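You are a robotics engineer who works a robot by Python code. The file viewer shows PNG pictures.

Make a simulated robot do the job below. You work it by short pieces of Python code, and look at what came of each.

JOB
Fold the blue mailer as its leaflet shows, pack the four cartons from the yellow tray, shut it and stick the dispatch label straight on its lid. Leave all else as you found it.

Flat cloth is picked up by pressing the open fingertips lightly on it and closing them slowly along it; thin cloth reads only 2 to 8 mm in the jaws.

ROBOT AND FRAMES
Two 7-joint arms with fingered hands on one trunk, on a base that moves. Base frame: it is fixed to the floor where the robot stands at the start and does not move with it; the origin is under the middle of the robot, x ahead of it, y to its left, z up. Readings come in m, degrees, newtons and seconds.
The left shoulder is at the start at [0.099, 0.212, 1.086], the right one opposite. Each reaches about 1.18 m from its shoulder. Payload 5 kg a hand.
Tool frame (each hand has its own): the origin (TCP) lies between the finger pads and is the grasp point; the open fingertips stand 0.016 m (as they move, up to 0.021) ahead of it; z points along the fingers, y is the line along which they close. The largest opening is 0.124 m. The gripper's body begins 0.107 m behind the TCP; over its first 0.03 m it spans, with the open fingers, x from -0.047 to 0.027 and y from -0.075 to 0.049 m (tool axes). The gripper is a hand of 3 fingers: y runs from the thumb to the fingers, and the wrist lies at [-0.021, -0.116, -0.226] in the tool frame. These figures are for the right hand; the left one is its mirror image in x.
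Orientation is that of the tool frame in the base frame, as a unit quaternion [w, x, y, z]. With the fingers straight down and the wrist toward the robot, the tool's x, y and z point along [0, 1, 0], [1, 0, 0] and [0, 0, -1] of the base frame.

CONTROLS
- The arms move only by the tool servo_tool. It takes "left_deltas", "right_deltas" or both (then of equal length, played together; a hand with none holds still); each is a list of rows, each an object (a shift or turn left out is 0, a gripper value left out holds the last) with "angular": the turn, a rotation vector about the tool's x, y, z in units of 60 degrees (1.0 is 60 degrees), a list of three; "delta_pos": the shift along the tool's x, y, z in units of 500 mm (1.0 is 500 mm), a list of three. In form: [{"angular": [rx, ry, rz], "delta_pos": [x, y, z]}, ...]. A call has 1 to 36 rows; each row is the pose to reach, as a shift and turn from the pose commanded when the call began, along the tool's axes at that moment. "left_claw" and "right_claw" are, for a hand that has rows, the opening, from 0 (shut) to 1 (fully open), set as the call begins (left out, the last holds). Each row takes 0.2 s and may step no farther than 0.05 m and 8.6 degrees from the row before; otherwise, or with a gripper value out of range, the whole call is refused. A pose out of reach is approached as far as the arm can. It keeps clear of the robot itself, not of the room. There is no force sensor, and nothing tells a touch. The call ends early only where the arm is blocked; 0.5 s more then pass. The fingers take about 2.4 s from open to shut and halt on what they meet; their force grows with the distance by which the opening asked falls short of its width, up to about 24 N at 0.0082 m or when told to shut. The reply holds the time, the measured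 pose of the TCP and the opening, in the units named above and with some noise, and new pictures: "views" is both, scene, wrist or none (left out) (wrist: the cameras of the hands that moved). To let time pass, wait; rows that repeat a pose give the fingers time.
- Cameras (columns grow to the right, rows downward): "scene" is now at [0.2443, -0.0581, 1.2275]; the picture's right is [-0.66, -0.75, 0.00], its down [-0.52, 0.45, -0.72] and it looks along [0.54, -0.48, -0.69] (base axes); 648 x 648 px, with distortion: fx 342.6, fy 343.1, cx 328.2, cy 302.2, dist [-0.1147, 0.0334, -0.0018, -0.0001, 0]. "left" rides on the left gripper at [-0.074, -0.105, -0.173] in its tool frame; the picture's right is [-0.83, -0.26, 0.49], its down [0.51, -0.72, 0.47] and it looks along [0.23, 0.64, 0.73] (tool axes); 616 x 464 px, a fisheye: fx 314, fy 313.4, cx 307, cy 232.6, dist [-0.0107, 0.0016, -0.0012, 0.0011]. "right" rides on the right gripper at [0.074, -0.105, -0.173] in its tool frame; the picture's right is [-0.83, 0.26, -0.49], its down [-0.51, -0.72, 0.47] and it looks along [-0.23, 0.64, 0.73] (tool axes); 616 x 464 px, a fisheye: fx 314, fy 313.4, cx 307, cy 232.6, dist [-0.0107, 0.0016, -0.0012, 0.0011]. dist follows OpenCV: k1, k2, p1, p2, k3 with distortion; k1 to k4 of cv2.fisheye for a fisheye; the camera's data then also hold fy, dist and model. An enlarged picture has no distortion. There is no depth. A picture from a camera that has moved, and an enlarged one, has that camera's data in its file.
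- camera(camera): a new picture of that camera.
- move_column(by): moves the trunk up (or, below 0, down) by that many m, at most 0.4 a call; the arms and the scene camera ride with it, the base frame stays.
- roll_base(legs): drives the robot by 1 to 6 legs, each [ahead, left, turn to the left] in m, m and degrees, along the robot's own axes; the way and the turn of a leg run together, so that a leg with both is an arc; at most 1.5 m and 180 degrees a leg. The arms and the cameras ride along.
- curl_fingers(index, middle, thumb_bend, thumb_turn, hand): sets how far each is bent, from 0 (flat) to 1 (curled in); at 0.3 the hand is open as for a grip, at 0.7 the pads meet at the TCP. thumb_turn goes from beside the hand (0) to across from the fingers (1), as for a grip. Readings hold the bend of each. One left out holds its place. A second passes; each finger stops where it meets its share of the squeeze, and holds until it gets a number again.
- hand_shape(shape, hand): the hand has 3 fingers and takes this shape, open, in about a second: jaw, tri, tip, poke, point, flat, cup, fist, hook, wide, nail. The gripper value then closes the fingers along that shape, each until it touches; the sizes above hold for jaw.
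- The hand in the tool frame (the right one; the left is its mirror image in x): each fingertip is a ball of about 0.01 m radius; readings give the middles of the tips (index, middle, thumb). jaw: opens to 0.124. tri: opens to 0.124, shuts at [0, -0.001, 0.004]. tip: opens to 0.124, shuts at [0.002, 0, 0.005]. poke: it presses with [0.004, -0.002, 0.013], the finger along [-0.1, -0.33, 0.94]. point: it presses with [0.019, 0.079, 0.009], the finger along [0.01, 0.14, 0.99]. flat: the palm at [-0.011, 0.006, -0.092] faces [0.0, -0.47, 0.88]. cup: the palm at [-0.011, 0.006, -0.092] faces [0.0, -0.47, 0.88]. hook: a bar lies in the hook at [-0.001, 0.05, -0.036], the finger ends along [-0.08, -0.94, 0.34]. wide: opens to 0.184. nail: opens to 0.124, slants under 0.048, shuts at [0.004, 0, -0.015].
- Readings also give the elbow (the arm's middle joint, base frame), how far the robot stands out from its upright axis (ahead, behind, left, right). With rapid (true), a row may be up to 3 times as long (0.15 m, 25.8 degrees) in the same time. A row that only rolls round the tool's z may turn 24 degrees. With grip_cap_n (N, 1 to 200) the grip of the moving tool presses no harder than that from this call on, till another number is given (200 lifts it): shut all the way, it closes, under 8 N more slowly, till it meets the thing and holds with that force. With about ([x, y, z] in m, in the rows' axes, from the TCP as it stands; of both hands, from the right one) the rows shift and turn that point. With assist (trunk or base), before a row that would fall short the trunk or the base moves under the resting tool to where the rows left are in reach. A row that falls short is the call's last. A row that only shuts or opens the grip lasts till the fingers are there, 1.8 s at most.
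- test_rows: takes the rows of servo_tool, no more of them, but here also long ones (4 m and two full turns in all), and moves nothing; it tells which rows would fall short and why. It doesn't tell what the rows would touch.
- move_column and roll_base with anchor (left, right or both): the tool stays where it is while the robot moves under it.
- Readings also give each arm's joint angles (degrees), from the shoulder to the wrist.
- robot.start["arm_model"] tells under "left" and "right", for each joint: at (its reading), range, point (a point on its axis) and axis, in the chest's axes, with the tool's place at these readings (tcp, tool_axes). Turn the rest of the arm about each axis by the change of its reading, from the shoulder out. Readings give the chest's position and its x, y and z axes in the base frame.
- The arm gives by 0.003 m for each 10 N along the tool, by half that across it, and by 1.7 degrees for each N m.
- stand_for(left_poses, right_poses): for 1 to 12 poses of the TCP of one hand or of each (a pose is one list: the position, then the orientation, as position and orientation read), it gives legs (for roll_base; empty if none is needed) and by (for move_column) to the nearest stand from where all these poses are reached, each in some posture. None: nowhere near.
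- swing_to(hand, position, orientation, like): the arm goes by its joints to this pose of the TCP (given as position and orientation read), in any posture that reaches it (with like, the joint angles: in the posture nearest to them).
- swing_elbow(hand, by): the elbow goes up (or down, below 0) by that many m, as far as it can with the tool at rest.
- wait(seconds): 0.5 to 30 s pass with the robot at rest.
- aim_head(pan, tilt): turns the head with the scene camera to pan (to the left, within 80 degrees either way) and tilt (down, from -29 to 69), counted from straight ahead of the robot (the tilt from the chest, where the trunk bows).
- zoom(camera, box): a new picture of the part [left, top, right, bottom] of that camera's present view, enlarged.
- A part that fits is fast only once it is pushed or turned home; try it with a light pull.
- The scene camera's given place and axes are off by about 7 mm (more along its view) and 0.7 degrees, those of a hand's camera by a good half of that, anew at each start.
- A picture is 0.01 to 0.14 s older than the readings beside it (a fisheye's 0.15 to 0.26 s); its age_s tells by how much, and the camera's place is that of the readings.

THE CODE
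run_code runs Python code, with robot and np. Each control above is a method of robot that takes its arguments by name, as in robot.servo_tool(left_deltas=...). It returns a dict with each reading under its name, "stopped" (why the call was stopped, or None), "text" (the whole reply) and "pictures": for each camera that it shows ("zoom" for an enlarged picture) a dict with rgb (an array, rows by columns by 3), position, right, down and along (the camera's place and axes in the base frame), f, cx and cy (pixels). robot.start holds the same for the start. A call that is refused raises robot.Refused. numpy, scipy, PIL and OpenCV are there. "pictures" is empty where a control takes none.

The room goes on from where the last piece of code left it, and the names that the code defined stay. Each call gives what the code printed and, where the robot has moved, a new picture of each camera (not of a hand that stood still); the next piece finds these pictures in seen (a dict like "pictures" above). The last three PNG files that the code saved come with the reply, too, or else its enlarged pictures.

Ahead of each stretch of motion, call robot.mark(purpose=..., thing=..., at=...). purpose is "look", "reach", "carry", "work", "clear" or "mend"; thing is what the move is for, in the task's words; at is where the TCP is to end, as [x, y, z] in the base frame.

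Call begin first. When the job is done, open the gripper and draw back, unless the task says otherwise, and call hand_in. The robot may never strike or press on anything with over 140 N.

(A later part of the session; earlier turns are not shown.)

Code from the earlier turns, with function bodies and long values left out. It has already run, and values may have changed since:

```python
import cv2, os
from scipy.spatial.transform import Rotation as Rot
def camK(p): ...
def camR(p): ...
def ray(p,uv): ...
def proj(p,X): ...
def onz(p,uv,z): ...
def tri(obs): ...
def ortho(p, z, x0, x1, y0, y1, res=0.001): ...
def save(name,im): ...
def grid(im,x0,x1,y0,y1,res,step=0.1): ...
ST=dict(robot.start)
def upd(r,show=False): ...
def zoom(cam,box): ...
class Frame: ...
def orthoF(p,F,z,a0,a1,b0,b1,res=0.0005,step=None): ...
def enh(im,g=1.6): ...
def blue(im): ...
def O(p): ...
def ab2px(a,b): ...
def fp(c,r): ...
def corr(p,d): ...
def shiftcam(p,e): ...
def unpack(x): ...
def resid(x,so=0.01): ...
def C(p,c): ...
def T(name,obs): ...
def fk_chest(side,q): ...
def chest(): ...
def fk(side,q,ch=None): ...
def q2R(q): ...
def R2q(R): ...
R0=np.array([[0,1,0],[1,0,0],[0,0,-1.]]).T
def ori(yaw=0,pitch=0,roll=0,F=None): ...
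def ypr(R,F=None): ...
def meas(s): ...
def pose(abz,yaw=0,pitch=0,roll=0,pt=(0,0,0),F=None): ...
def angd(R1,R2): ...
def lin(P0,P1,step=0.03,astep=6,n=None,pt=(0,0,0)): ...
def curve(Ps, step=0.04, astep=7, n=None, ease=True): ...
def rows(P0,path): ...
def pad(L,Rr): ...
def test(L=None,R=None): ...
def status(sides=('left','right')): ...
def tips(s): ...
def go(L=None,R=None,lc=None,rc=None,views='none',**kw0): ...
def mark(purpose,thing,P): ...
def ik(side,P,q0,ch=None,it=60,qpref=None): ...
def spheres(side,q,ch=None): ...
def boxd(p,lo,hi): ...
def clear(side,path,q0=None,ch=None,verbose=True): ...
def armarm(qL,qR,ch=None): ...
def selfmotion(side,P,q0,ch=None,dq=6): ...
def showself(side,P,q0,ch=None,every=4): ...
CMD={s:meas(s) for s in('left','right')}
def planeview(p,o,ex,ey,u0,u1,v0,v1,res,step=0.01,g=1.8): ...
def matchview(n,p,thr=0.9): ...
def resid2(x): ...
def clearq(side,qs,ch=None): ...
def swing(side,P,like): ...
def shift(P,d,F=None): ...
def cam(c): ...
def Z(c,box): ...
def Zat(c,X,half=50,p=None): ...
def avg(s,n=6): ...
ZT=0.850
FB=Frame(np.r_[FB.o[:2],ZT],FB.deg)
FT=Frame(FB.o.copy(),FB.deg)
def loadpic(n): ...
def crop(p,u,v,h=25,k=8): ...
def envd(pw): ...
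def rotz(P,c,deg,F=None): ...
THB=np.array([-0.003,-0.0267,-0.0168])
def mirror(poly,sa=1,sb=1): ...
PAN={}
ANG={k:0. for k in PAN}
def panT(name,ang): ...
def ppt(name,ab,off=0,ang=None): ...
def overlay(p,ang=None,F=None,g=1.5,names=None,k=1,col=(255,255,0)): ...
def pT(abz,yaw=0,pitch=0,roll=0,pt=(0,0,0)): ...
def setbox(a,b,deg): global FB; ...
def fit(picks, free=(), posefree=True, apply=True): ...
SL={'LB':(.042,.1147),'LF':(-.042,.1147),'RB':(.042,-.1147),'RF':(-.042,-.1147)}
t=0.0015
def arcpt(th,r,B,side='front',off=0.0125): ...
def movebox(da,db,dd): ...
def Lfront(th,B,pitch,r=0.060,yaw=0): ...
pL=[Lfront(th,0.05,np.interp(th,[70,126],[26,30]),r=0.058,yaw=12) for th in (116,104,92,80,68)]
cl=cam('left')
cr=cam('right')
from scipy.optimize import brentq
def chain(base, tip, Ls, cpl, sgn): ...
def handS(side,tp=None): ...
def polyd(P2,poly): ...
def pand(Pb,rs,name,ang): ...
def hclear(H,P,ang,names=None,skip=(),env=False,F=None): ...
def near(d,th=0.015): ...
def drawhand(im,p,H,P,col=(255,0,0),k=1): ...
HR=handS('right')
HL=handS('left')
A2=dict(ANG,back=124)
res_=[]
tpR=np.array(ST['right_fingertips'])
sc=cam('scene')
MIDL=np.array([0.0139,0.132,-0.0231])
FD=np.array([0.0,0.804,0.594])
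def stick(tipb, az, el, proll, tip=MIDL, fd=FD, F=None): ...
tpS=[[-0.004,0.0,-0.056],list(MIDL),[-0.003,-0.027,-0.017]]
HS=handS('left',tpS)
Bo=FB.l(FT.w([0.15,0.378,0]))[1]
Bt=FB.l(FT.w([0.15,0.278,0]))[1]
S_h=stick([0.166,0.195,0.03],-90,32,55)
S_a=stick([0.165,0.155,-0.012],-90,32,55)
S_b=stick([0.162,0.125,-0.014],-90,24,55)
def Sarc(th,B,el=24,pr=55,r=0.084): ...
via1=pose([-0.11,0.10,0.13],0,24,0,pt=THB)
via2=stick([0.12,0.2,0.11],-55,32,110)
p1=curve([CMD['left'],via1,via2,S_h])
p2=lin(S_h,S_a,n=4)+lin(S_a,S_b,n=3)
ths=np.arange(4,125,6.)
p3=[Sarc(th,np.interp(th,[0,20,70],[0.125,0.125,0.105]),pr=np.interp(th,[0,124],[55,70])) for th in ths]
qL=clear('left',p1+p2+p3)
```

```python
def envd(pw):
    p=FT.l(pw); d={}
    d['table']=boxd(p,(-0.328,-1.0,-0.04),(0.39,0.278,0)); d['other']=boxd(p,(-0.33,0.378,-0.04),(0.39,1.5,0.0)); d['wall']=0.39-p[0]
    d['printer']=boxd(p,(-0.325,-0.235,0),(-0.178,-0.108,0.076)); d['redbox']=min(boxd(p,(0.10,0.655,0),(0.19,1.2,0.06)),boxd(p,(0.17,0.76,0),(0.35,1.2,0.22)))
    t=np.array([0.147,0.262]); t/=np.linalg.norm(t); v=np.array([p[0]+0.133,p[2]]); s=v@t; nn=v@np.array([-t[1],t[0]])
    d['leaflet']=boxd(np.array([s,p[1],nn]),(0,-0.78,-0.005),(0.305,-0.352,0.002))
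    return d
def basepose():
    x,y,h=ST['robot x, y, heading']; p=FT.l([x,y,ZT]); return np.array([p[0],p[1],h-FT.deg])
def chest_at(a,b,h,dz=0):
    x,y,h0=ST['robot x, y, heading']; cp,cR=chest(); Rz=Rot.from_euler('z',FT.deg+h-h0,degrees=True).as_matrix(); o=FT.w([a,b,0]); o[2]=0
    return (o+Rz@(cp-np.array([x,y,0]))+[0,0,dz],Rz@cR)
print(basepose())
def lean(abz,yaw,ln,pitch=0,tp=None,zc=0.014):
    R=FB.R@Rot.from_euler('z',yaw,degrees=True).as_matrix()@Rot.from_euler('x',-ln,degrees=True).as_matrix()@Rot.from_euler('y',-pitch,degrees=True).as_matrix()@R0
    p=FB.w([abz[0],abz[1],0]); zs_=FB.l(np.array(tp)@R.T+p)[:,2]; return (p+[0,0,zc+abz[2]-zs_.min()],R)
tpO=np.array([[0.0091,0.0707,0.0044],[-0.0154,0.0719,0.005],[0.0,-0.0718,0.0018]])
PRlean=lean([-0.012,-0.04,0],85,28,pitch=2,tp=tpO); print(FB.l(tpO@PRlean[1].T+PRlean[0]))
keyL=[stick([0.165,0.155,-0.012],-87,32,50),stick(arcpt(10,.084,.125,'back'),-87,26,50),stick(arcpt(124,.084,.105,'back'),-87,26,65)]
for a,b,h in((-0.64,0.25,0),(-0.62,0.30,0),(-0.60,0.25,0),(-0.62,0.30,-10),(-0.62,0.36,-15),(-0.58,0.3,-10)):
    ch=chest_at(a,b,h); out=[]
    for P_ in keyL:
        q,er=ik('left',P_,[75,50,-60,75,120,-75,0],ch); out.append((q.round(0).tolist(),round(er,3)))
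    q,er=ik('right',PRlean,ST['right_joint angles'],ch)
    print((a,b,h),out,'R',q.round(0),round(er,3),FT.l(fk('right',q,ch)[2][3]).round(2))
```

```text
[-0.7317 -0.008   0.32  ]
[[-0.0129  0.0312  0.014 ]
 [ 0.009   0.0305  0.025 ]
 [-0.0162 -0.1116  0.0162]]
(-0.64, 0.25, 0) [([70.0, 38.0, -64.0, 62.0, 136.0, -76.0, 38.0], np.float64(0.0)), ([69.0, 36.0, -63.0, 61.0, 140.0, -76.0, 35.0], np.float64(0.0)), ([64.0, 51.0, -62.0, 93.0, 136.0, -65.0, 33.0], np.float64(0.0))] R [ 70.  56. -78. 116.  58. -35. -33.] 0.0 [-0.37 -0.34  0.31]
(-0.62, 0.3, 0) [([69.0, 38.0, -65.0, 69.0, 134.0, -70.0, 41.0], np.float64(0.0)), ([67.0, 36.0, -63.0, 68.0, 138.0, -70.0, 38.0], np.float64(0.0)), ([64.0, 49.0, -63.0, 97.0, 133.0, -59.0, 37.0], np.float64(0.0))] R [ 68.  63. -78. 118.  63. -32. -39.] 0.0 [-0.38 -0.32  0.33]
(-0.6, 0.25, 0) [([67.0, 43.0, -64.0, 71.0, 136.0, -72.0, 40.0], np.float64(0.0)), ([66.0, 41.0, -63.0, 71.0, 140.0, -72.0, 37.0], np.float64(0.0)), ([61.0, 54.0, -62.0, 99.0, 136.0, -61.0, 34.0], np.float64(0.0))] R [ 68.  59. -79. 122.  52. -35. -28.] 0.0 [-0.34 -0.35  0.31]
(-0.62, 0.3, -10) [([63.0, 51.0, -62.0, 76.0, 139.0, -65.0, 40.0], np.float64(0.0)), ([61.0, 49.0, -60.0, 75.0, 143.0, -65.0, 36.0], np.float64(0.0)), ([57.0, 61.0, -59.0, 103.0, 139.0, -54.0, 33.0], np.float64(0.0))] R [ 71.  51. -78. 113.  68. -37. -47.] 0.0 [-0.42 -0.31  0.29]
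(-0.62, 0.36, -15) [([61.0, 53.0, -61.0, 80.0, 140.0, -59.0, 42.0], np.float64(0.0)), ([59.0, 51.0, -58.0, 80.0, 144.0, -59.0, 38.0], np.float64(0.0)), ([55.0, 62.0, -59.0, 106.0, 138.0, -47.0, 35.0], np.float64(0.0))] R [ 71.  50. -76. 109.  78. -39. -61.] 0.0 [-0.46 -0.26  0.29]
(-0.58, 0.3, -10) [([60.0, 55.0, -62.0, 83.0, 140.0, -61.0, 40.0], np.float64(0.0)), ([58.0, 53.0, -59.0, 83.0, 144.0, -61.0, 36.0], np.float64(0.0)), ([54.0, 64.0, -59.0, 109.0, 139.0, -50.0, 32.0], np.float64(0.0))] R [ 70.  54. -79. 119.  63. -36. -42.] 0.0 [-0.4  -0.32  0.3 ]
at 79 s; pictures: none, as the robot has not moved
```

```python
Lup=pose([-0.115,0.07,0.13],0,22,0,pt=THB)
pL=lin(CMD['left'],Lup,n=4); pR=lin(CMD['right'],shift(CMD['right'],[-0.015,0,0.022]),n=4)
mark('reach','back wall of the blue mailer',stick([0.166,0.195,0.03],-87,32,50))
r=go(pL,pR)
r=upd(robot.roll_base(legs=[[0.07,0.235,0]],anchor='right')); print(r['stopped'],basepose())
CMD={s:meas(s) for s in('left','right')}
status()
sc=cam('scene'); cr=cam('right')
zs=Zat('scene',[0.05,0,0.02],150,sc); save('a.png',np.hstack([overlay(zs),np.pad(overlay(cr),((0,184),(0,0),(0,0)))]))
```

```text
None [-0.6667  0.225   0.02  ]
left tcp [-0.013   0.3064  0.1242] ypr [ 0.4 22.  -0.2] err mm [0. 0. 0.] deg 0.0 gap 0.1321 fingers [0.0, 0.0, 0.4, 1.0]
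    tips [[-0.0176, 0.1187, -0.0304], [0.0139, 0.132, -0.0231], [-0.0028, -0.0263, -0.0171]] -> [[0.0858, 0.2897, 0.1969], [0.1007, 0.3212, 0.195], [-0.0438, 0.3034, 0.1302]]
    q [51.9, 64.9, -55.4, 130.8, 8.0, -64.6, 73.0] elbow [-0.46  0.69  0.3 ]
right tcp [ 0.0027 -0.0323  0.0342] ypr [85.4  0.1  0.1] err mm [0. 0. 0.] deg 0.0 gap 0.1173 jaw [0.3, 0.3, 0.34, 0.97]
    tips [[0.0093, 0.0703, 0.0039], [-0.0159, 0.0715, 0.0052], [0.0002, -0.0731, 0.0023]] -> [[-0.001, 0.0385, 0.0304], [0.0242, 0.0377, 0.0291], [-0.0033, -0.1051, 0.0318]]
    q [76.1, 43.9, -73.4, 96.7, 92.4, -58.0, -43.7] elbow [-0.3  -0.46  0.3 ]
at 88 s; pictures: scene, right, left, a.png
```

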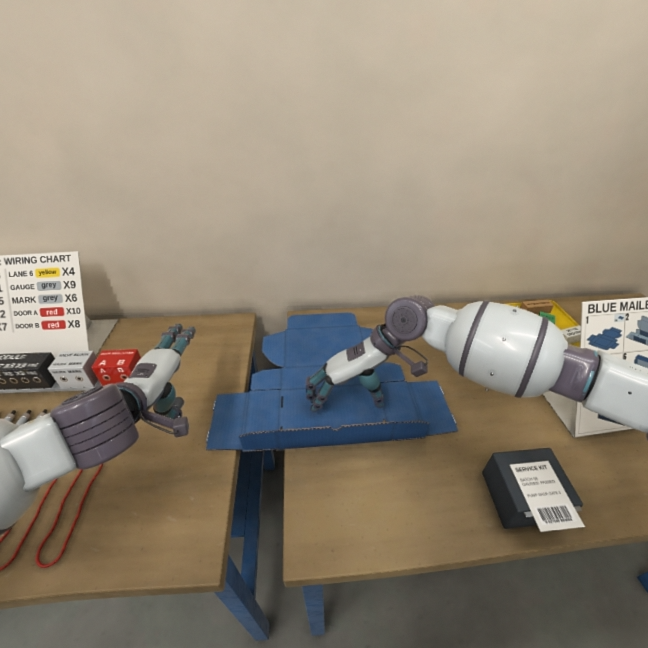

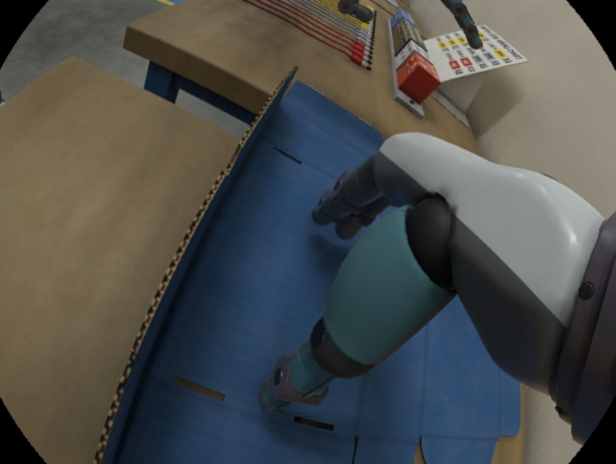

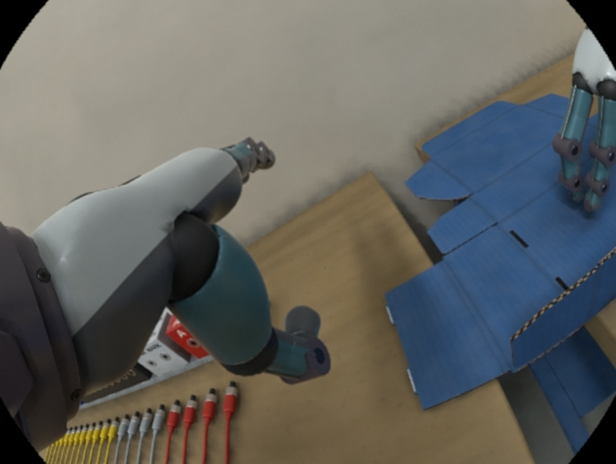

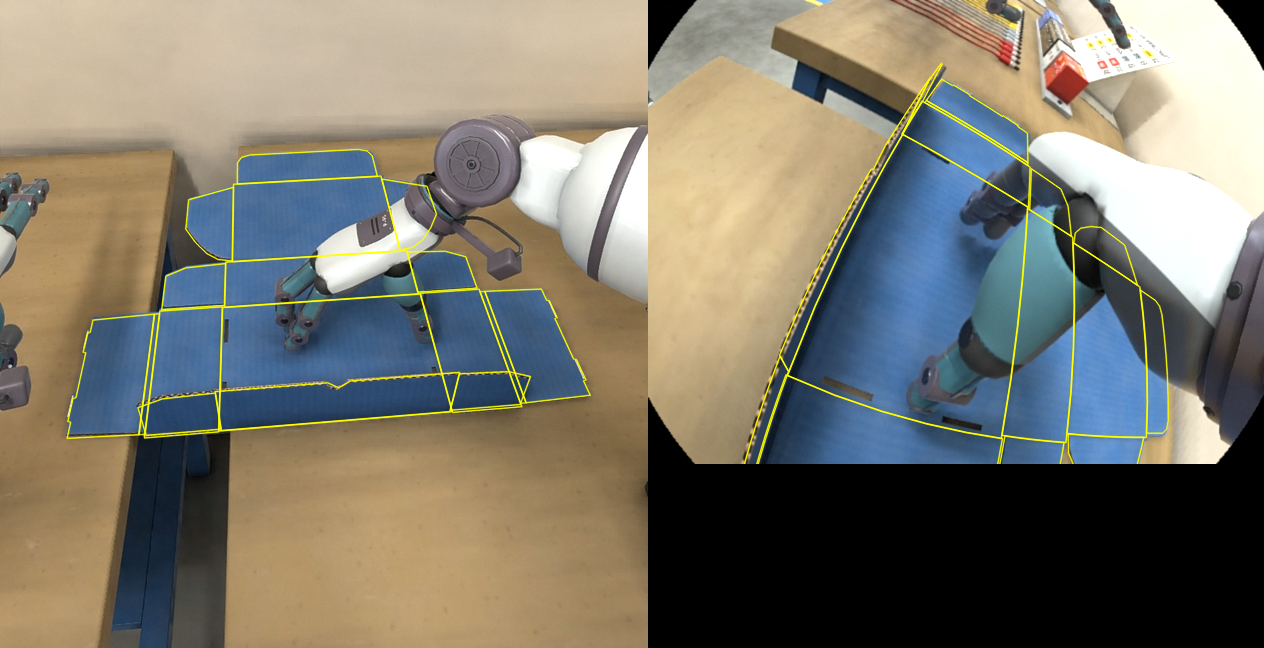

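```python
T('red top FR',[(cr,(438,77)),(cam('left'),(205,352))]) if False else None
S_h=stick([0.165,0.185,0.022],-87,32,50)
p1=curve([CMD['left'],stick([0.13,0.235,0.12],-50,20,115),S_h])
qL=clear('left',p1)
for i in list(range(0,len(qL),3)): print(i,qL[i].round(0),FT.l(fk('left',qL[i])[2][5]).round(2),FT.l(fk('left',qL[i])[2][3]).round(2),near(hclear(HL,p1[i],ANG,env=True),0.03))
PRl0=lean([-0.012,-0.04,0.008],85,28,pitch=1.5,tp=tpO); PRl=lean([-0.012,-0.04,-0.0075],85,28,pitch=1.5,tp=tpO)
pR=curve([CMD['right'],PRl0],n=8)+lin(PRl0,PRl,n=3)
qR=clear('right',pR); armarm(qL,qR); print([near(hclear(HR,P_,ANG,['front','feR']),0.01) for P_ in pR[-4:]])
test(p1,pR)
```

```text
left ikerr 0.0001 qend [ 75.  39. -65.  56. 138. -82.  37.] {'other': (np.float64(0.072), 'back', 20), 'redbox': (np.float64(0.053), 'arm0.00', 20)}
0 [ 52.  66. -55. 130.  13. -60.  73.] [-0.21  0.51  0.29] [-0.48  0.86  0.31] {}
3 [ 54.  69. -54. 125.  32. -45.  69.] [-0.18  0.55  0.3 ] [-0.49  0.87  0.33] {}
6 [ 60.  70. -59. 116.  65. -31.  50.] [-0.14  0.6   0.29] [-0.48  0.88  0.35] {}
9 [ 59.  66. -58. 105. 113. -32.  13.] [-0.09  0.64  0.25] [-0.46  0.86  0.33] {}
12 [ 61.  60. -58.  95. 126. -46.  14.] [-0.03  0.64  0.23] [-0.42  0.83  0.3 ] {}
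15 [ 67.  52. -62.  82. 130. -61.  25.] [0.04 0.64 0.21] [-0.37  0.8   0.29] {}
18 [ 72.  44. -64.  66. 135. -74.  33.] [0.11 0.64 0.19] [-0.31  0.75  0.28] {'beL': (0.0259, 'midT'), 'other': (0.0241, 'midT')}
right ikerr 0.0000 qend [ 68.  52. -75. 113.  57. -38. -33.] {'table': (np.float64(0.065), 'back', 10)}
arm-arm (np.float64(0.276), 'back', 'back', 0)
[{}, {}, {}, {'front': (0.0088, 'palm')}]
every row is in reach
left fingertips at the last pose, as now bent (base frame): [[1.111, -0.042, 0.901], [1.092, -0.038, 0.872], [1.037, 0.034, 1.003]]
right fingertips at the last pose, as now bent (base frame): [[0.888, -0.155, 0.857], [0.91, -0.159, 0.868], [0.857, -0.295, 0.86]]
at 91 s; pictures: scene
```

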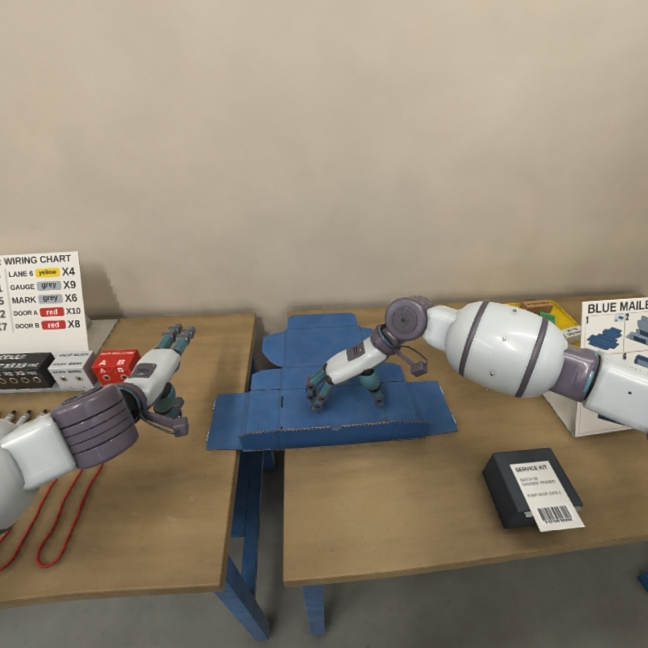

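```python
mark('reach','back wall of the blue mailer',S_h)
r=upd(robot.curl_fingers(index=0.95,hand='left'))
r=go(p1,pR); status()
HL=handS('left'); HR=handS('right')
sc=cam('scene'); cl=cam('left')
zs=Zat('scene',[0.16,0.17,0.0],50,sc); zl=Zat('left',[0.165,0.16,0.0],70,cl)
save('a.png',np.hstack([drawhand(overlay(zs),zs,HL,meas('left')),np.pad(drawhand(overlay(zl),zl,HL,meas('left')),((0,32),(0,0),(0,0)))]))
```

```text
left tcp [0.0974 0.2205 0.133 ] ypr [ -43.4  -48.4 -100.6] err mm [-0.2 -0.8  0.1] deg 0.3 gap 0.002 fingers [0.81, 0.0, 0.5, 1.0]
    tips [[-0.0082, -0.0131, -0.0214], [0.0139, 0.132, -0.0231], [-0.0016, -0.0285, -0.017]] -> [[0.1088, 0.2407, 0.1455], [0.1652, 0.1841, 0.0224], [0.0945, 0.2466, 0.1533]]
    q [73.9, 38.5, -63.5, 56.4, 136.6, -82.5, 37.2] elbow [-0.27  0.54  0.27]
right tcp [-0.0118 -0.0401  0.0165] ypr [ 85.7   1.5 -28.2] err mm [ 0.2 -0.1  3.5] deg 0.2 gap 0.1114 jaw [0.3, 0.3, 0.37, 0.98]
    tips [[0.0089, 0.0726, 0.0033], [-0.0159, 0.0715, 0.0052], [0.0017, -0.0696, 0.0023]] -> [[-0.0125, 0.033, 0.0112], [0.0101, 0.0299, 0.0212], [-0.0174, -0.1093, 0.0119]]
    q [67.8, 52.2, -74.2, 113.4, 56.9, -38.3, -33.6] elbow [-0.36 -0.51  0.28]
at 99 s; pictures: scene, right, left, a.png
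```

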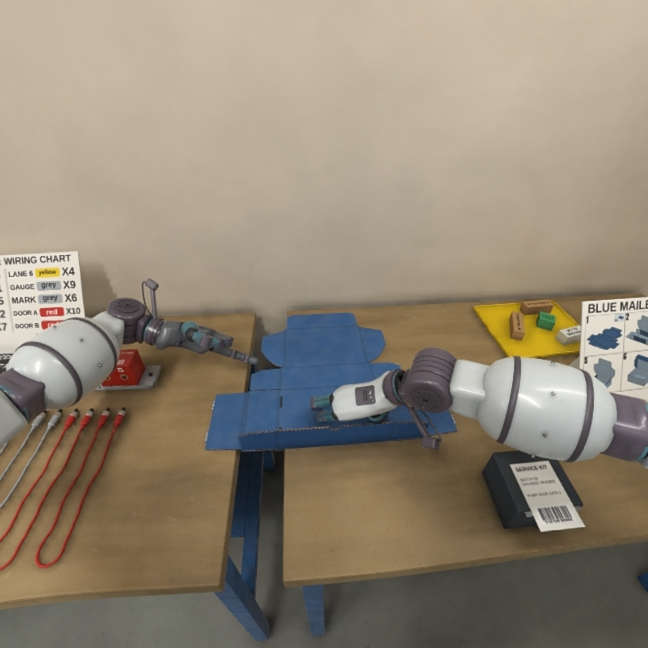

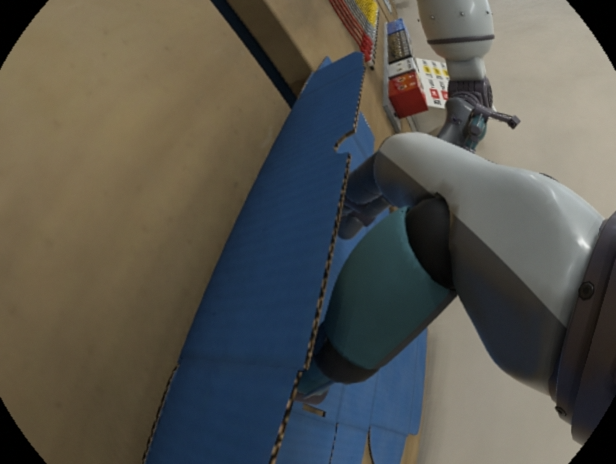

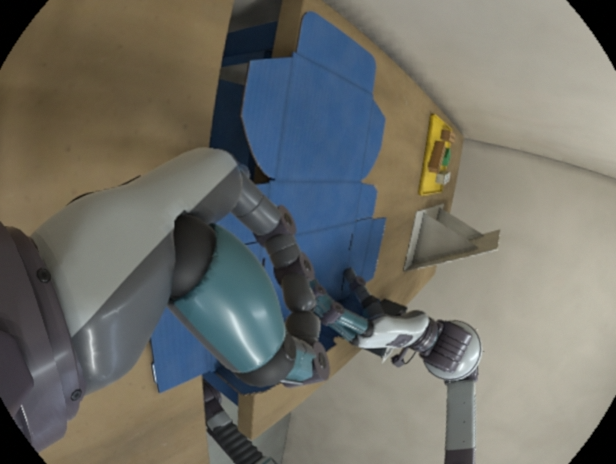

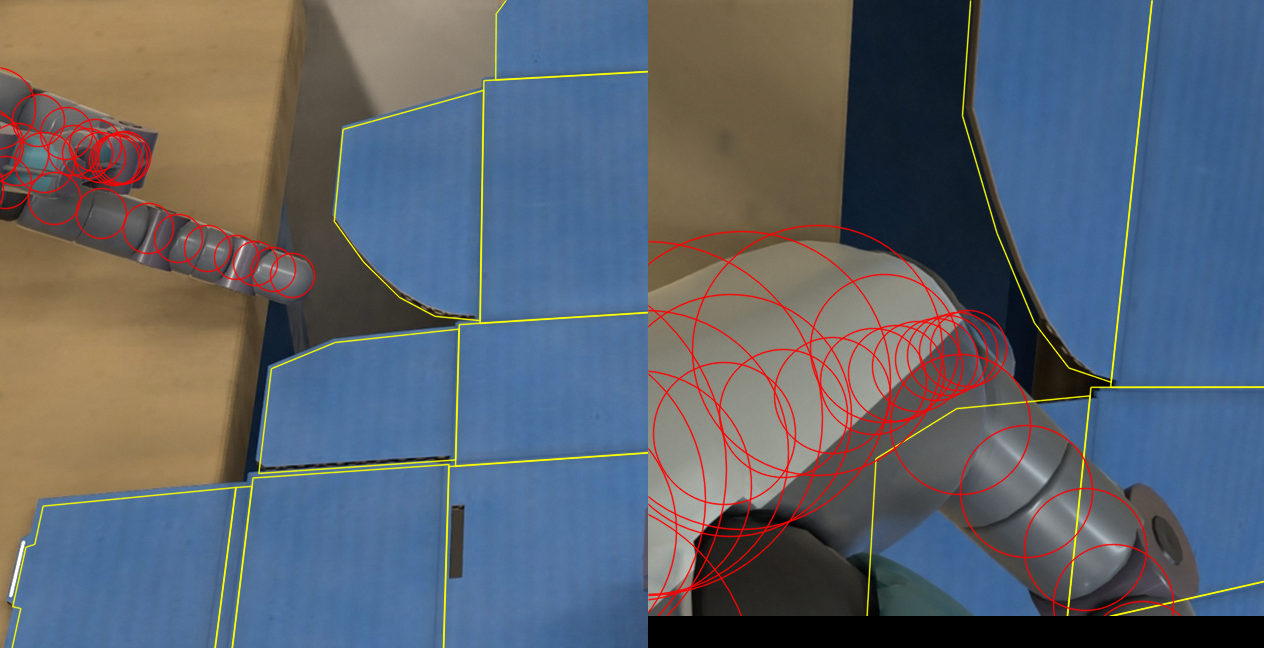

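```python
S_a=stick([0.1665,0.155,-0.012],-87,32,50); S_b=stick([0.163,0.125,-0.014],-87,25,50)
def Sarc(th,B,el=25,pr=50,r=0.0845): return stick(arcpt(th,r,B,'back',0.0115),-87,el,pr)
p2=lin(CMD['left'],S_a,n=4)+lin(S_a,S_b,n=4)
ths=np.array([3,7,12,18,24,30,36,42,48,54,60.])
fB=lambda th:np.interp(th,[0,18,60],[0.125,0.123,0.108]); fP=lambda th:np.interp(th,[0,124],[50,70])
p3=[Sarc(th,fB(th),pr=fP(th)) for th in ths]
for th in (30,60,90,110,124): print(th,near(hclear(HL,Sarc(th,fB(th),pr=fP(th)),dict(ANG,back=th),env=True),0.004))
qL=clear('left',p2+p3)
mark('work','back wall of the blue mailer',p3[-1])
r=go(p2+p3,lin(CMD['right'],shift(CMD['right'],[0,0,-0.0035]),n=2)); status()
ANG['back']=55
sc=cam('scene'); cl=cam('left'); zs=Zat('scene',[0.10,0.03,0.08],130,sc)
save('a.png',np.hstack([overlay(zs),np.pad(overlay(cl),((0,184),(0,0),(0,0)))]))
```

```text
30 {'lid': (0.0037, 'midT'), 'duL': (-0.009, 'mid2')}
60 {'lid': (0.0001, 'mid2'), 'duL': (-0.0101, 'mid1')}
90 {'lid': (0.0005, 'midT'), 'duL': (-0.0023, 'mid1')}
110 {'lid': (0.0005, 'midT'), 'duL': (-0.0087, 'idx1')}
124 {'lid': (0.0005, 'midT'), 'duL': (-0.0066, 'idx2')}
left ikerr 0.0002 qend [ 70.  40. -60.  69. 138. -77.  32.] {'other': (np.float64(0.022), 'back', 7), 'redbox': (np.float64(0.01), 'arm0.00', 7)}
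left tcp [0.0523 0.1621 0.1616] ypr [-45.5 -39.3 -97.9] err mm [ 0.8  0.2 -1.7] deg 1.8 gap 0.002 fingers [0.81, 0.0, 0.5, 1.0]
    tips [[-0.0082, -0.0131, -0.0214], [0.0125, 0.1413, -0.0384], [-0.0016, -0.0285, -0.017]] -> [[0.0635, 0.1827, 0.1739], [0.147, 0.1176, 0.0583], [0.0487, 0.1901, 0.1791]]
    q [70.2, 40.4, -60.9, 69.6, 137.2, -75.9, 34.0] elbow [-0.29  0.55  0.26]
right tcp [-0.0102 -0.0393  0.0181] ypr [ 85.    2.8 -28.3] err mm [1.8 0.7 8.6] deg 1.6 gap 0.1109 jaw [0.35, 0.3, 0.38, 0.97]
    tips [[0.0068, 0.0628, 0.0062], [-0.0159, 0.0715, 0.0052], [0.0025, -0.0723, 0.0012]] -> [[-0.0078, 0.0238, 0.0125], [0.0124, 0.0302, 0.0245], [-0.018, -0.111, 0.0123]]
    q [67.1, 52.4, -73.7, 113.3, 56.8, -36.9, -33.0] elbow [-0.36 -0.51  0.28]
at 106 s; pictures: scene, left, a.png
```

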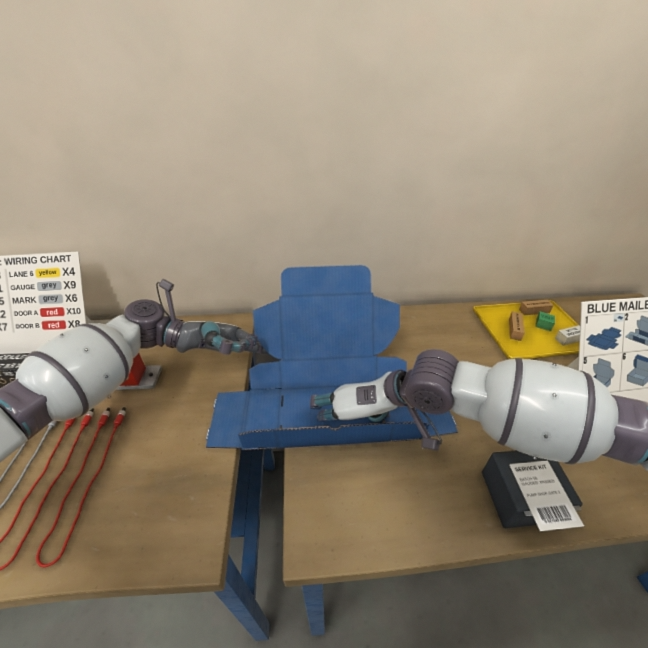

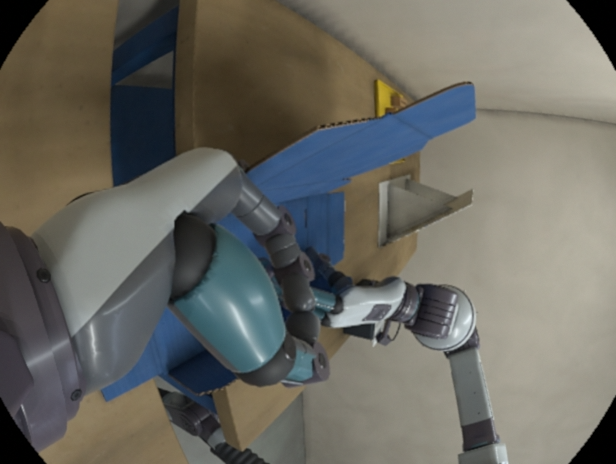

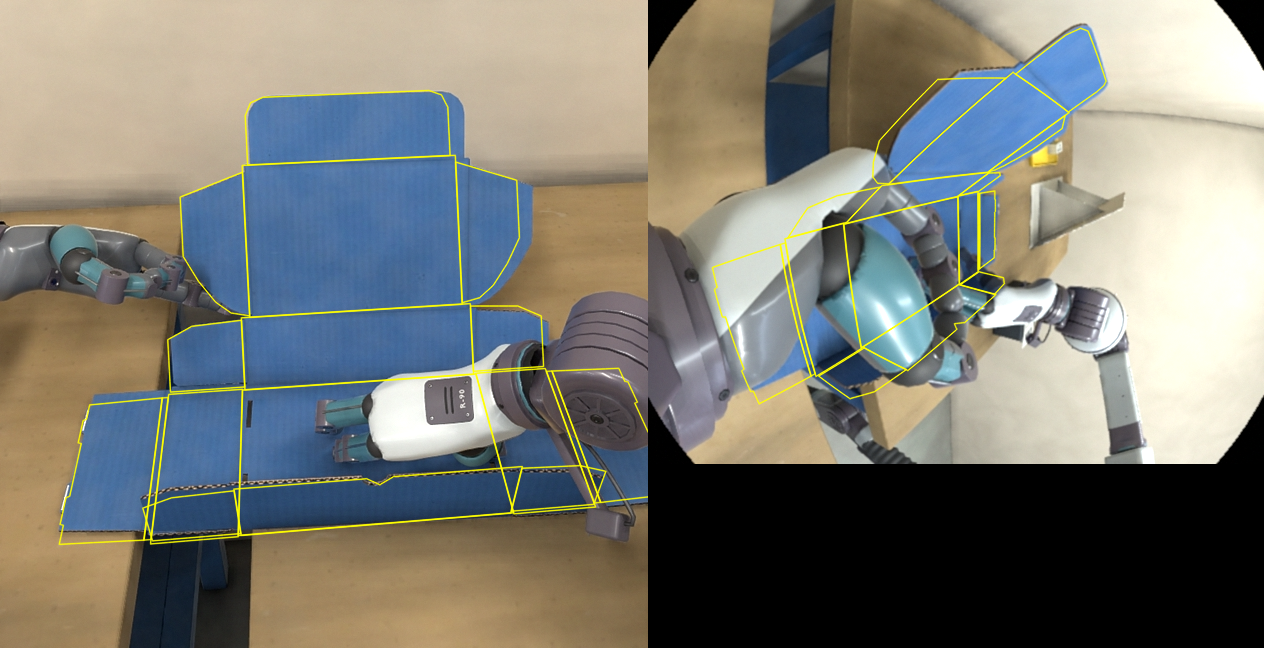

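```python
ANG['lid']=5
fit([(zs,'base',SL['LB'],t,(249,414)),(zs,'inL',(.0735,.2715),t,(96,394)),(zs,'inL',(-.0735,.2715),t,(63,531)),(zs,'front',(-.1525,.011),0,(366,478)),(zs,'front',(-.1525,-.011),0,(392,476)),(zs,'duR',(.278,-.173),t,(533,184)),(zs,'duL',(.278,.173),t,(182,196)),(zs,'beR',(.135,-.1925),t,(548,320)),(zs,'lid',(.307,-.1095),t,(469,157)),(cl,'tuck',(.370,.098),0,(474,84))],free=['back','lid'])
HL=handS('left'); HR=handS('right'); status(['left'])
for pr_end,Bc in ((70,0.108),(90,0.108),(105,0.108),(90,0.118)):
    print(pr_end,Bc)
    for th in (70,85,100,112,124):
        P_=Sarc(th+12,Bc,pr=np.interp(th+12,[60,136],[60,pr_end]))
        d=hclear(HL,P_,dict(ANG,back=th,lid=4),['duL','beL','lid','feL','back'],skip=('mid1','mid2','midT'))
        print('  ',th,near(d,0.008),FB.l(P_[0]+P_[1]@np.array(ST['left_fingertips'][1])).round(3))
print(near(hclear(HR,meas('right'),dict(ANG,back=124,lid=4),['duR','lid','tuck','back','beR']),0.02))
```

```text
pose [-0.0094  0.1705 -1.0679] {'back': 62.0, 'lid': 5.2} res mm [1.3 1.8 2.  2.  1.5 1.1 0.9 0.8 2.  0.8]
left tcp [0.0455 0.1653 0.1616] ypr [-43.9 -39.3 -97.9] err mm [ 0.8  0.2 -1.7] deg 1.8 gap 0.002 fingers [0.81, 0.0, 0.5, 1.0]
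    tips [[-0.0082, -0.0131, -0.0214], [0.0125, 0.1413, -0.0384], [-0.0016, -0.0285, -0.017]] -> [[0.056, 0.1861, 0.1739], [0.1413, 0.1234, 0.0583], [0.0411, 0.1932, 0.1791]]
    q [70.2, 40.4, -60.9, 69.6, 137.2, -75.9, 34.0] elbow [-0.31  0.55  0.26]
70 0.108
   70 {} [0.118 0.113 0.078]
   85 {'duL': (0.0065, 'mid0')} [0.097 0.113 0.082]
   100 {'duL': (0.0004, 'idx0')} [0.075 0.113 0.08 ]
   112 {'duL': (-0.0063, 'idx1')} [0.058 0.113 0.074]
   124 {'duL': (-0.0111, 'idx1')} [0.043 0.112 0.065]
90 0.108
   70 {} [0.119 0.113 0.08 ]
   85 {'duL': (0.0057, 'mid0')} [0.098 0.112 0.084]
   100 {'duL': (0.0061, 'mid0')} [0.076 0.111 0.083]
   112 {'duL': (0.0002, 'idx0')} [0.059 0.11  0.079]
   124 {'duL': (-0.0045, 'idx1')} [0.044 0.11  0.07 ]
105 0.108
   70 {} [0.119 0.112 0.081]
   85 {'duL': (0.0051, 'mid0')} [0.098 0.111 0.086]
   100 {'duL': (0.0053, 'mid0')} [0.076 0.11  0.086]
   112 {'duL': (0.007, 'idx0')} [0.059 0.109 0.082]
   124 {'duL': (0.0035, 'idx0')} [0.043 0.108 0.075]
90 0.118
   70 {} [0.119 0.123 0.08 ]
   85 {} [0.098 0.122 0.084]
   100 {} [0.076 0.121 0.083]
   112 {} [0.059 0.12  0.079]
   124 {'duL': (0.0029, 'idx1')} [0.044 0.12  0.07 ]
{'duR': (-0.0122, 'flange'), 'lid': (-0.014, 'flange'), 'tuck': (-0.0126, 'flange')}
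at 106 s; pictures: none, as the robot has not moved
```

```python
# the fitted pose is partly tilt of the base; keep a compromise
setbox(-0.0105,0.1712,-0.3)
fP2=lambda th:np.interp(th,[60,136],[60,100])
ths=np.array([66,72,78,84,90,96,102,108,114,120,126.])
p3=[Sarc(th,0.108,pr=fP2(th)) for th in ths]
qL=clear('left',p3)
mark('work','back wall of the blue mailer',p3[-1])
r=go(p3); status()
ANG['back']=112; ANG['lid']=4
sc=cam('scene'); cl=cam('left'); zs=Zat('scene',[0.03,0.03,0.12],150,sc)
save('a.png',np.hstack([overlay(zs),np.pad(overlay(cl),((0,184),(0,0),(0,0)))]))
```

```text
left ikerr 0.0002 qend [ 64.  48. -58.  86. 128. -74.   6.] {}
left tcp [-0.0613  0.1835  0.1204] ypr [-47.8 -16.8 -70.4] err mm [ 2.  -0.5 -0.6] deg 1.0 gap 0.0028 fingers [0.82, 0.0, 0.5, 1.0]
    tips [[-0.0063, -0.0141, -0.0227], [0.0101, 0.1305, -0.0243], [-0.0023, -0.03, -0.0164]] -> [[-0.0534, 0.2036, 0.1374], [0.0418, 0.1089, 0.0814], [-0.0682, 0.213, 0.1364]]
    q [63.1, 47.9, -56.9, 86.4, 127.1, -73.3, 5.8] elbow [-0.35  0.6   0.26]
right tcp [-0.0119 -0.0378  0.0174] ypr [ 86.9   3.  -28.2] err mm [0.8 1.2 7.9] deg 1.7 gap 0.111 jaw [0.35, 0.3, 0.38, 0.97]
    tips [[0.008, 0.063, 0.0054], [-0.0159, 0.0715, 0.0052], [-0.0005, -0.0717, 0.0008]] -> [[-0.0129, 0.0257, 0.0122], [0.0084, 0.0324, 0.0241], [-0.015, -0.1093, 0.0132]]
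    q [67.4, 52.5, -74.2, 113.1, 58.4, -36.3, -34.7] elbow [-0.36 -0.52  0.28]
at 110 s; pictures: scene, left, a.png
```

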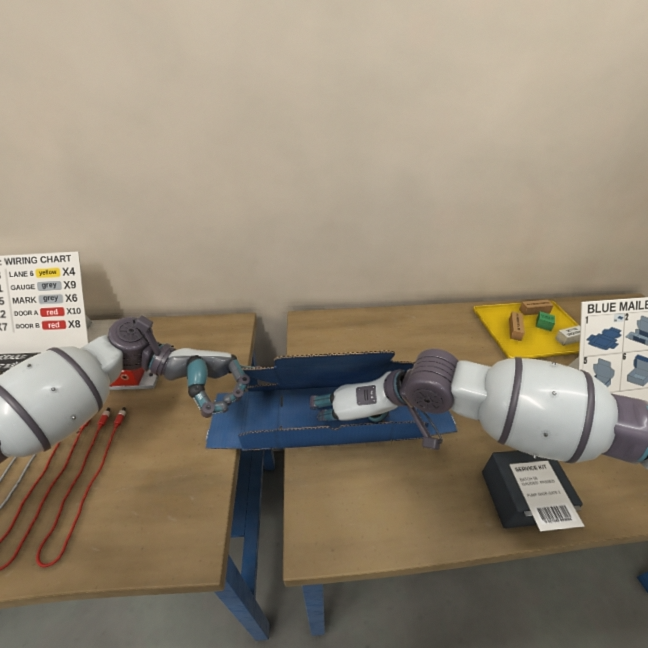

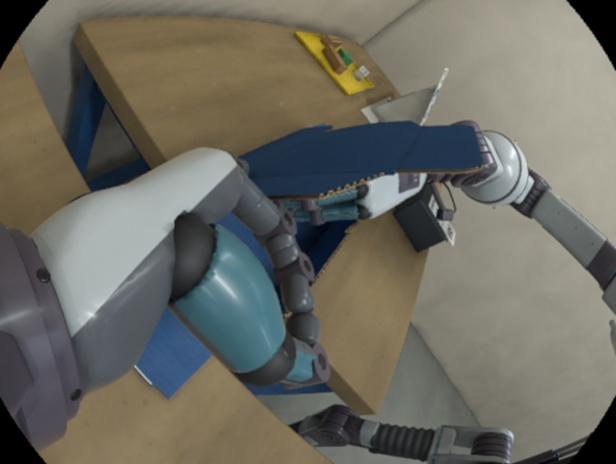

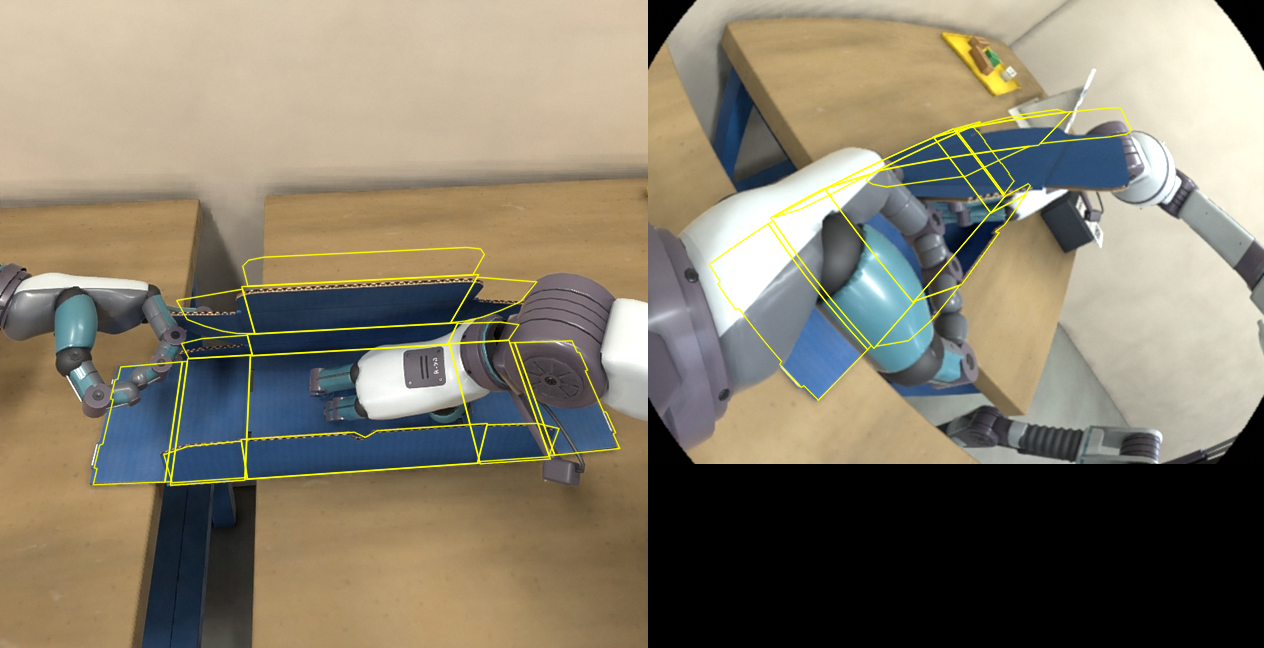

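```python
fit([(zs,'beL',(.150,.118),0,(246,346)),(zs,'beL',(.147,.168),0,(203,350)),(cl,'tuck',(.370,.098),0,(480,168)),(zs,'tuck',(.375,.085),0,(268,290))],free=['back','lid'],posefree=False)
ths=np.array([116,105,94,83,74.])
p4=[Sarc(th,0.108,pr=fP2(th+12)) for th in ths]
for th,P_ in zip(ths,p4): print(th,near(hclear(HL,P_,dict(ANG,back=max(th,88),lid=0),['duL','beL','lid','back']),0.004))
mark('clear','back wall of the blue mailer',p4[-1])
r=go(p4); status(['left'])
ANG['back']=88; ANG['lid']=0
sc=cam('scene'); cl=cam('left'); zs=Zat('scene',[0.03,0.03,0.12],150,sc)
save('a.png',np.hstack([overlay(zs),np.pad(overlay(cl),((0,184),(0,0),(0,0)))]))
```

```text
pose [-0.0105  0.1712 -0.3   ] {'back': 122.5, 'lid': -3.0} res mm [1.2 1.9 1.5 3.6]
116.0 {'duL': (-0.001, 'idx1')}
105.0 {'duL': (0.001, 'idx0')}
94.0 {}
83.0 {}
74.0 {'duL': (-0.0027, 'idx0')}
left tcp [0.0189 0.1687 0.1561] ypr [-46.  -29.3 -86.5] err mm [-1.9 -1.1  0.7] deg 0.4 gap 0.0028 fingers [0.82, 0.0, 0.5, 1.0]
    tips [[-0.0076, -0.0141, -0.0232], [0.0152, 0.1304, -0.024], [-0.0023, -0.03, -0.0164]] -> [[0.0298, 0.1902, 0.1708], [0.1111, 0.109, 0.0804], [0.0135, 0.1977, 0.1736]]
    q [69.2, 40.6, -58.6, 72.0, 133.0, -78.7, 21.4] elbow [-0.3   0.55  0.26]
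at 114 s; pictures: scene, left, a.png
```

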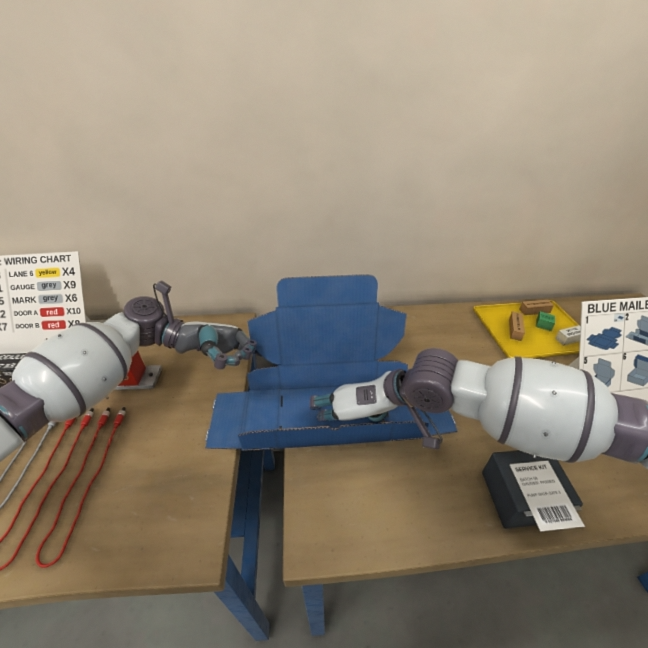

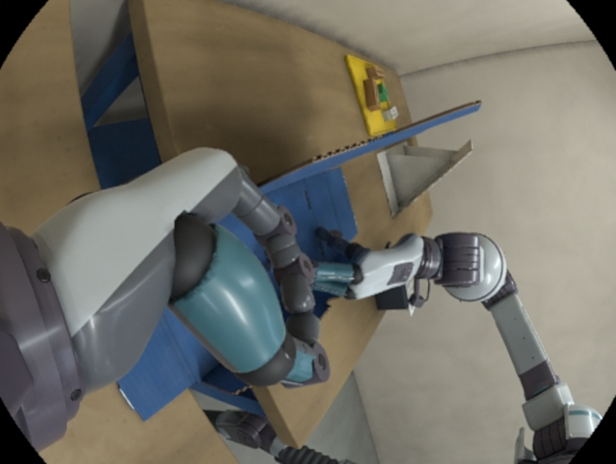

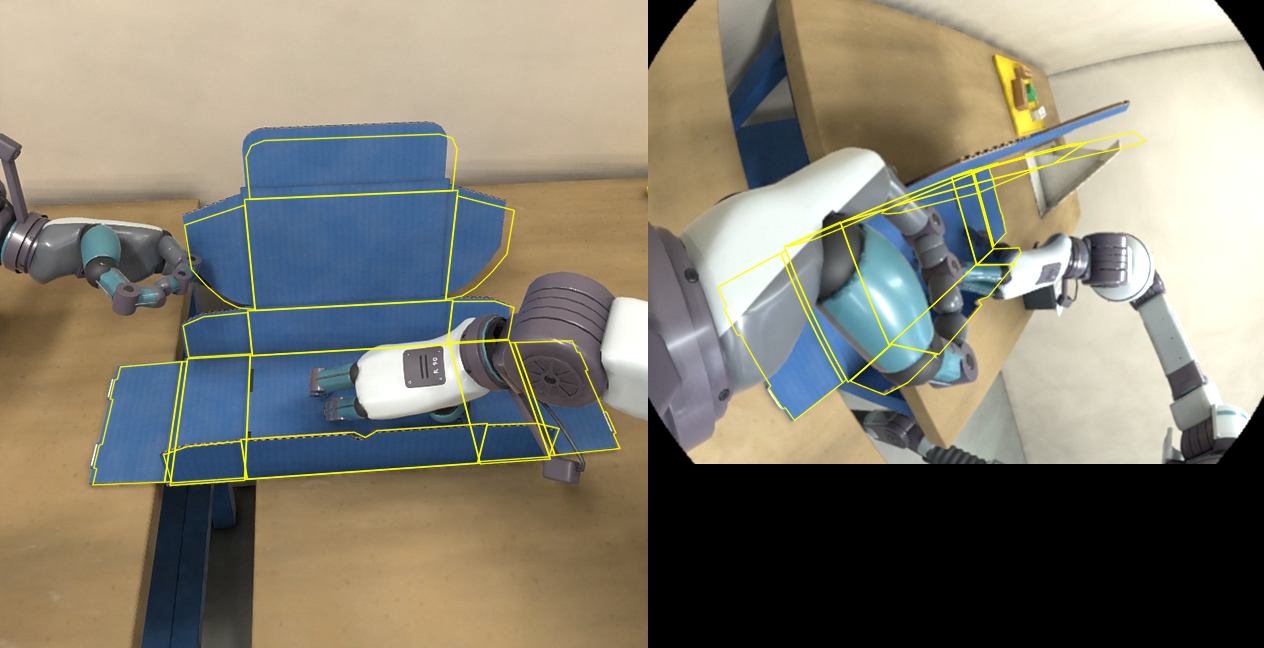

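```python
fit([(zs,'beL',(.135,.1925),t,(184,324)),(zs,'beR',(.135,-.1925),t,(513,302)),(zs,'lid',(.307,.1095),t,(240,188)),(zs,'lid',(.307,-.1095),t,(452,179)),(cl,'tuck',(.370,.098),0,(480,103)),(zs,'duL',(.278,.173),t,(183,216)),(zs,'duR',(.278,-.173),t,(505,202)),(zs,'duL',(.154,.1095),t,(254,308))],free=['back','lid','duL'],posefree=False)
HL=handS('left'); print(near(hclear(HL,meas('left'),ANG,['duL','beL','lid','back']),0.02))
z1=Z('scene',[215,310,295,390]); z2=Z('left',[200,130,340,270]); save('a.png',np.hstack([overlay(z1),np.pad(overlay(z2),((0,32),(0,0),(0,0)))]))
```

```text
pose [-0.0105  0.1712 -0.3   ] {'back': 83.0, 'lid': -0.8, 'duL': 2.4} res mm [1.7 3.7 5.1 1.4 1.  3.  4.6 2.4]
{'duL': (0.0017, 'idx0'), 'beL': (0.0155, 'midT'), 'lid': (0.0111, 'midT'), 'back': (0.0129, 'midT')}
at 117 s; pictures: a.png
```

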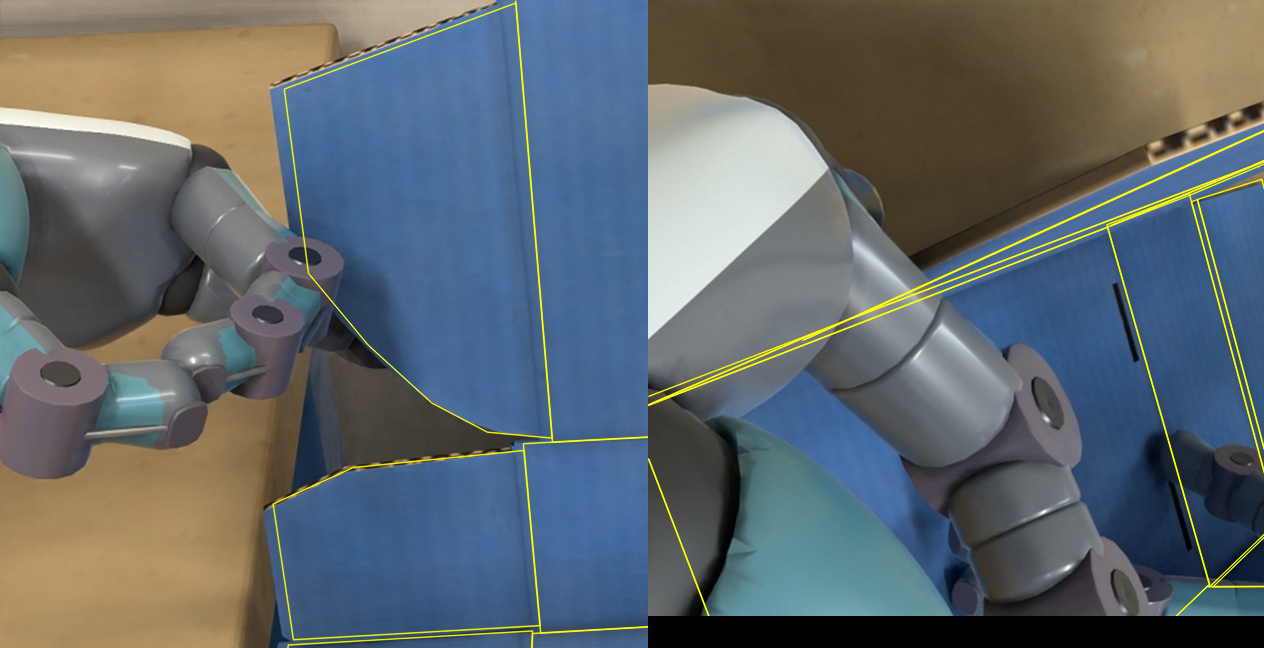

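```python
ths=np.array([84,96,108,118,125,130,132.])
p3=[Sarc(th,0.108,pr=fP2(th+4)) for th in ths]
p4=[Sarc(th,0.108,pr=fP2(th+12)) for th in (122,110,98)]+[Sarc(88,0.125,pr=85),Sarc(82,0.16,pr=88),Sarc(80,0.195,pr=90)]
for P_ in p4[-3:]: print(near(hclear(HL,P_,dict(ANG,back=89,lid=0),['duL','beL','lid','back'],env=True),0.01))
clear('left',p3+p4)
mark('work','back wall of the blue mailer',p3[-1])
r=go(p3+[p3[-1]]+p4); status()
ANG['back']=88; ANG['lid']=0; ANG['duL']=0
sc=cam('scene'); cl=cam('left'); zs=Zat('scene',[0.03,0.03,0.12],150,sc)
save('a.png',np.hstack([overlay(zs),np.pad(overlay(cl),((0,184),(0,0),(0,0)))]))
```

```text
{'duL': (0.0023, 'midT'), 'beL': (0.0074, 'midT'), 'back': (0.0077, 'midT')}
{}
{}
left ikerr 0.0001 qend [ 69.  45. -56.  69. 130. -86.   3.] {'redbox': (np.float64(0.059), 'arm0.00', 12)}
left tcp [0.0032 0.2664 0.1339] ypr [-47.6 -19.7 -74.5] err mm [-0.9 -1.3 -0.5] deg 0.2 gap 0.0028 fingers [0.82, 0.0, 0.5, 1.0]
    tips [[-0.0075, -0.0137, -0.022], [0.0152, 0.1304, -0.024], [-0.0023, -0.03, -0.0164]] -> [[0.0116, 0.2856, 0.1509], [0.1041, 0.1962, 0.0821], [-0.0032, 0.2959, 0.1503]]
    q [68.5, 45.1, -56.1, 68.9, 130.3, -86.2, 2.9] elbow [-0.32  0.58  0.27]
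right tcp [-0.0118 -0.0377  0.0177] ypr [ 87.1   2.7 -28.3] err mm [0.9 1.3 8.2] deg 1.5 gap 0.1117 jaw [0.35, 0.3, 0.37, 0.98]
    tips [[0.0087, 0.0649, 0.0058], [-0.0159, 0.0715, 0.0052], [0.0011, -0.0712, 0.002]] -> [[-0.0135, 0.0277, 0.0116], [0.0082, 0.0327, 0.024], [-0.0154, -0.1086, 0.012]]
    q [67.7, 52.4, -74.3, 113.1, 58.6, -36.6, -35.2] elbow [-0.35 -0.52  0.28]
at 122 s; pictures: scene, left, a.png
```

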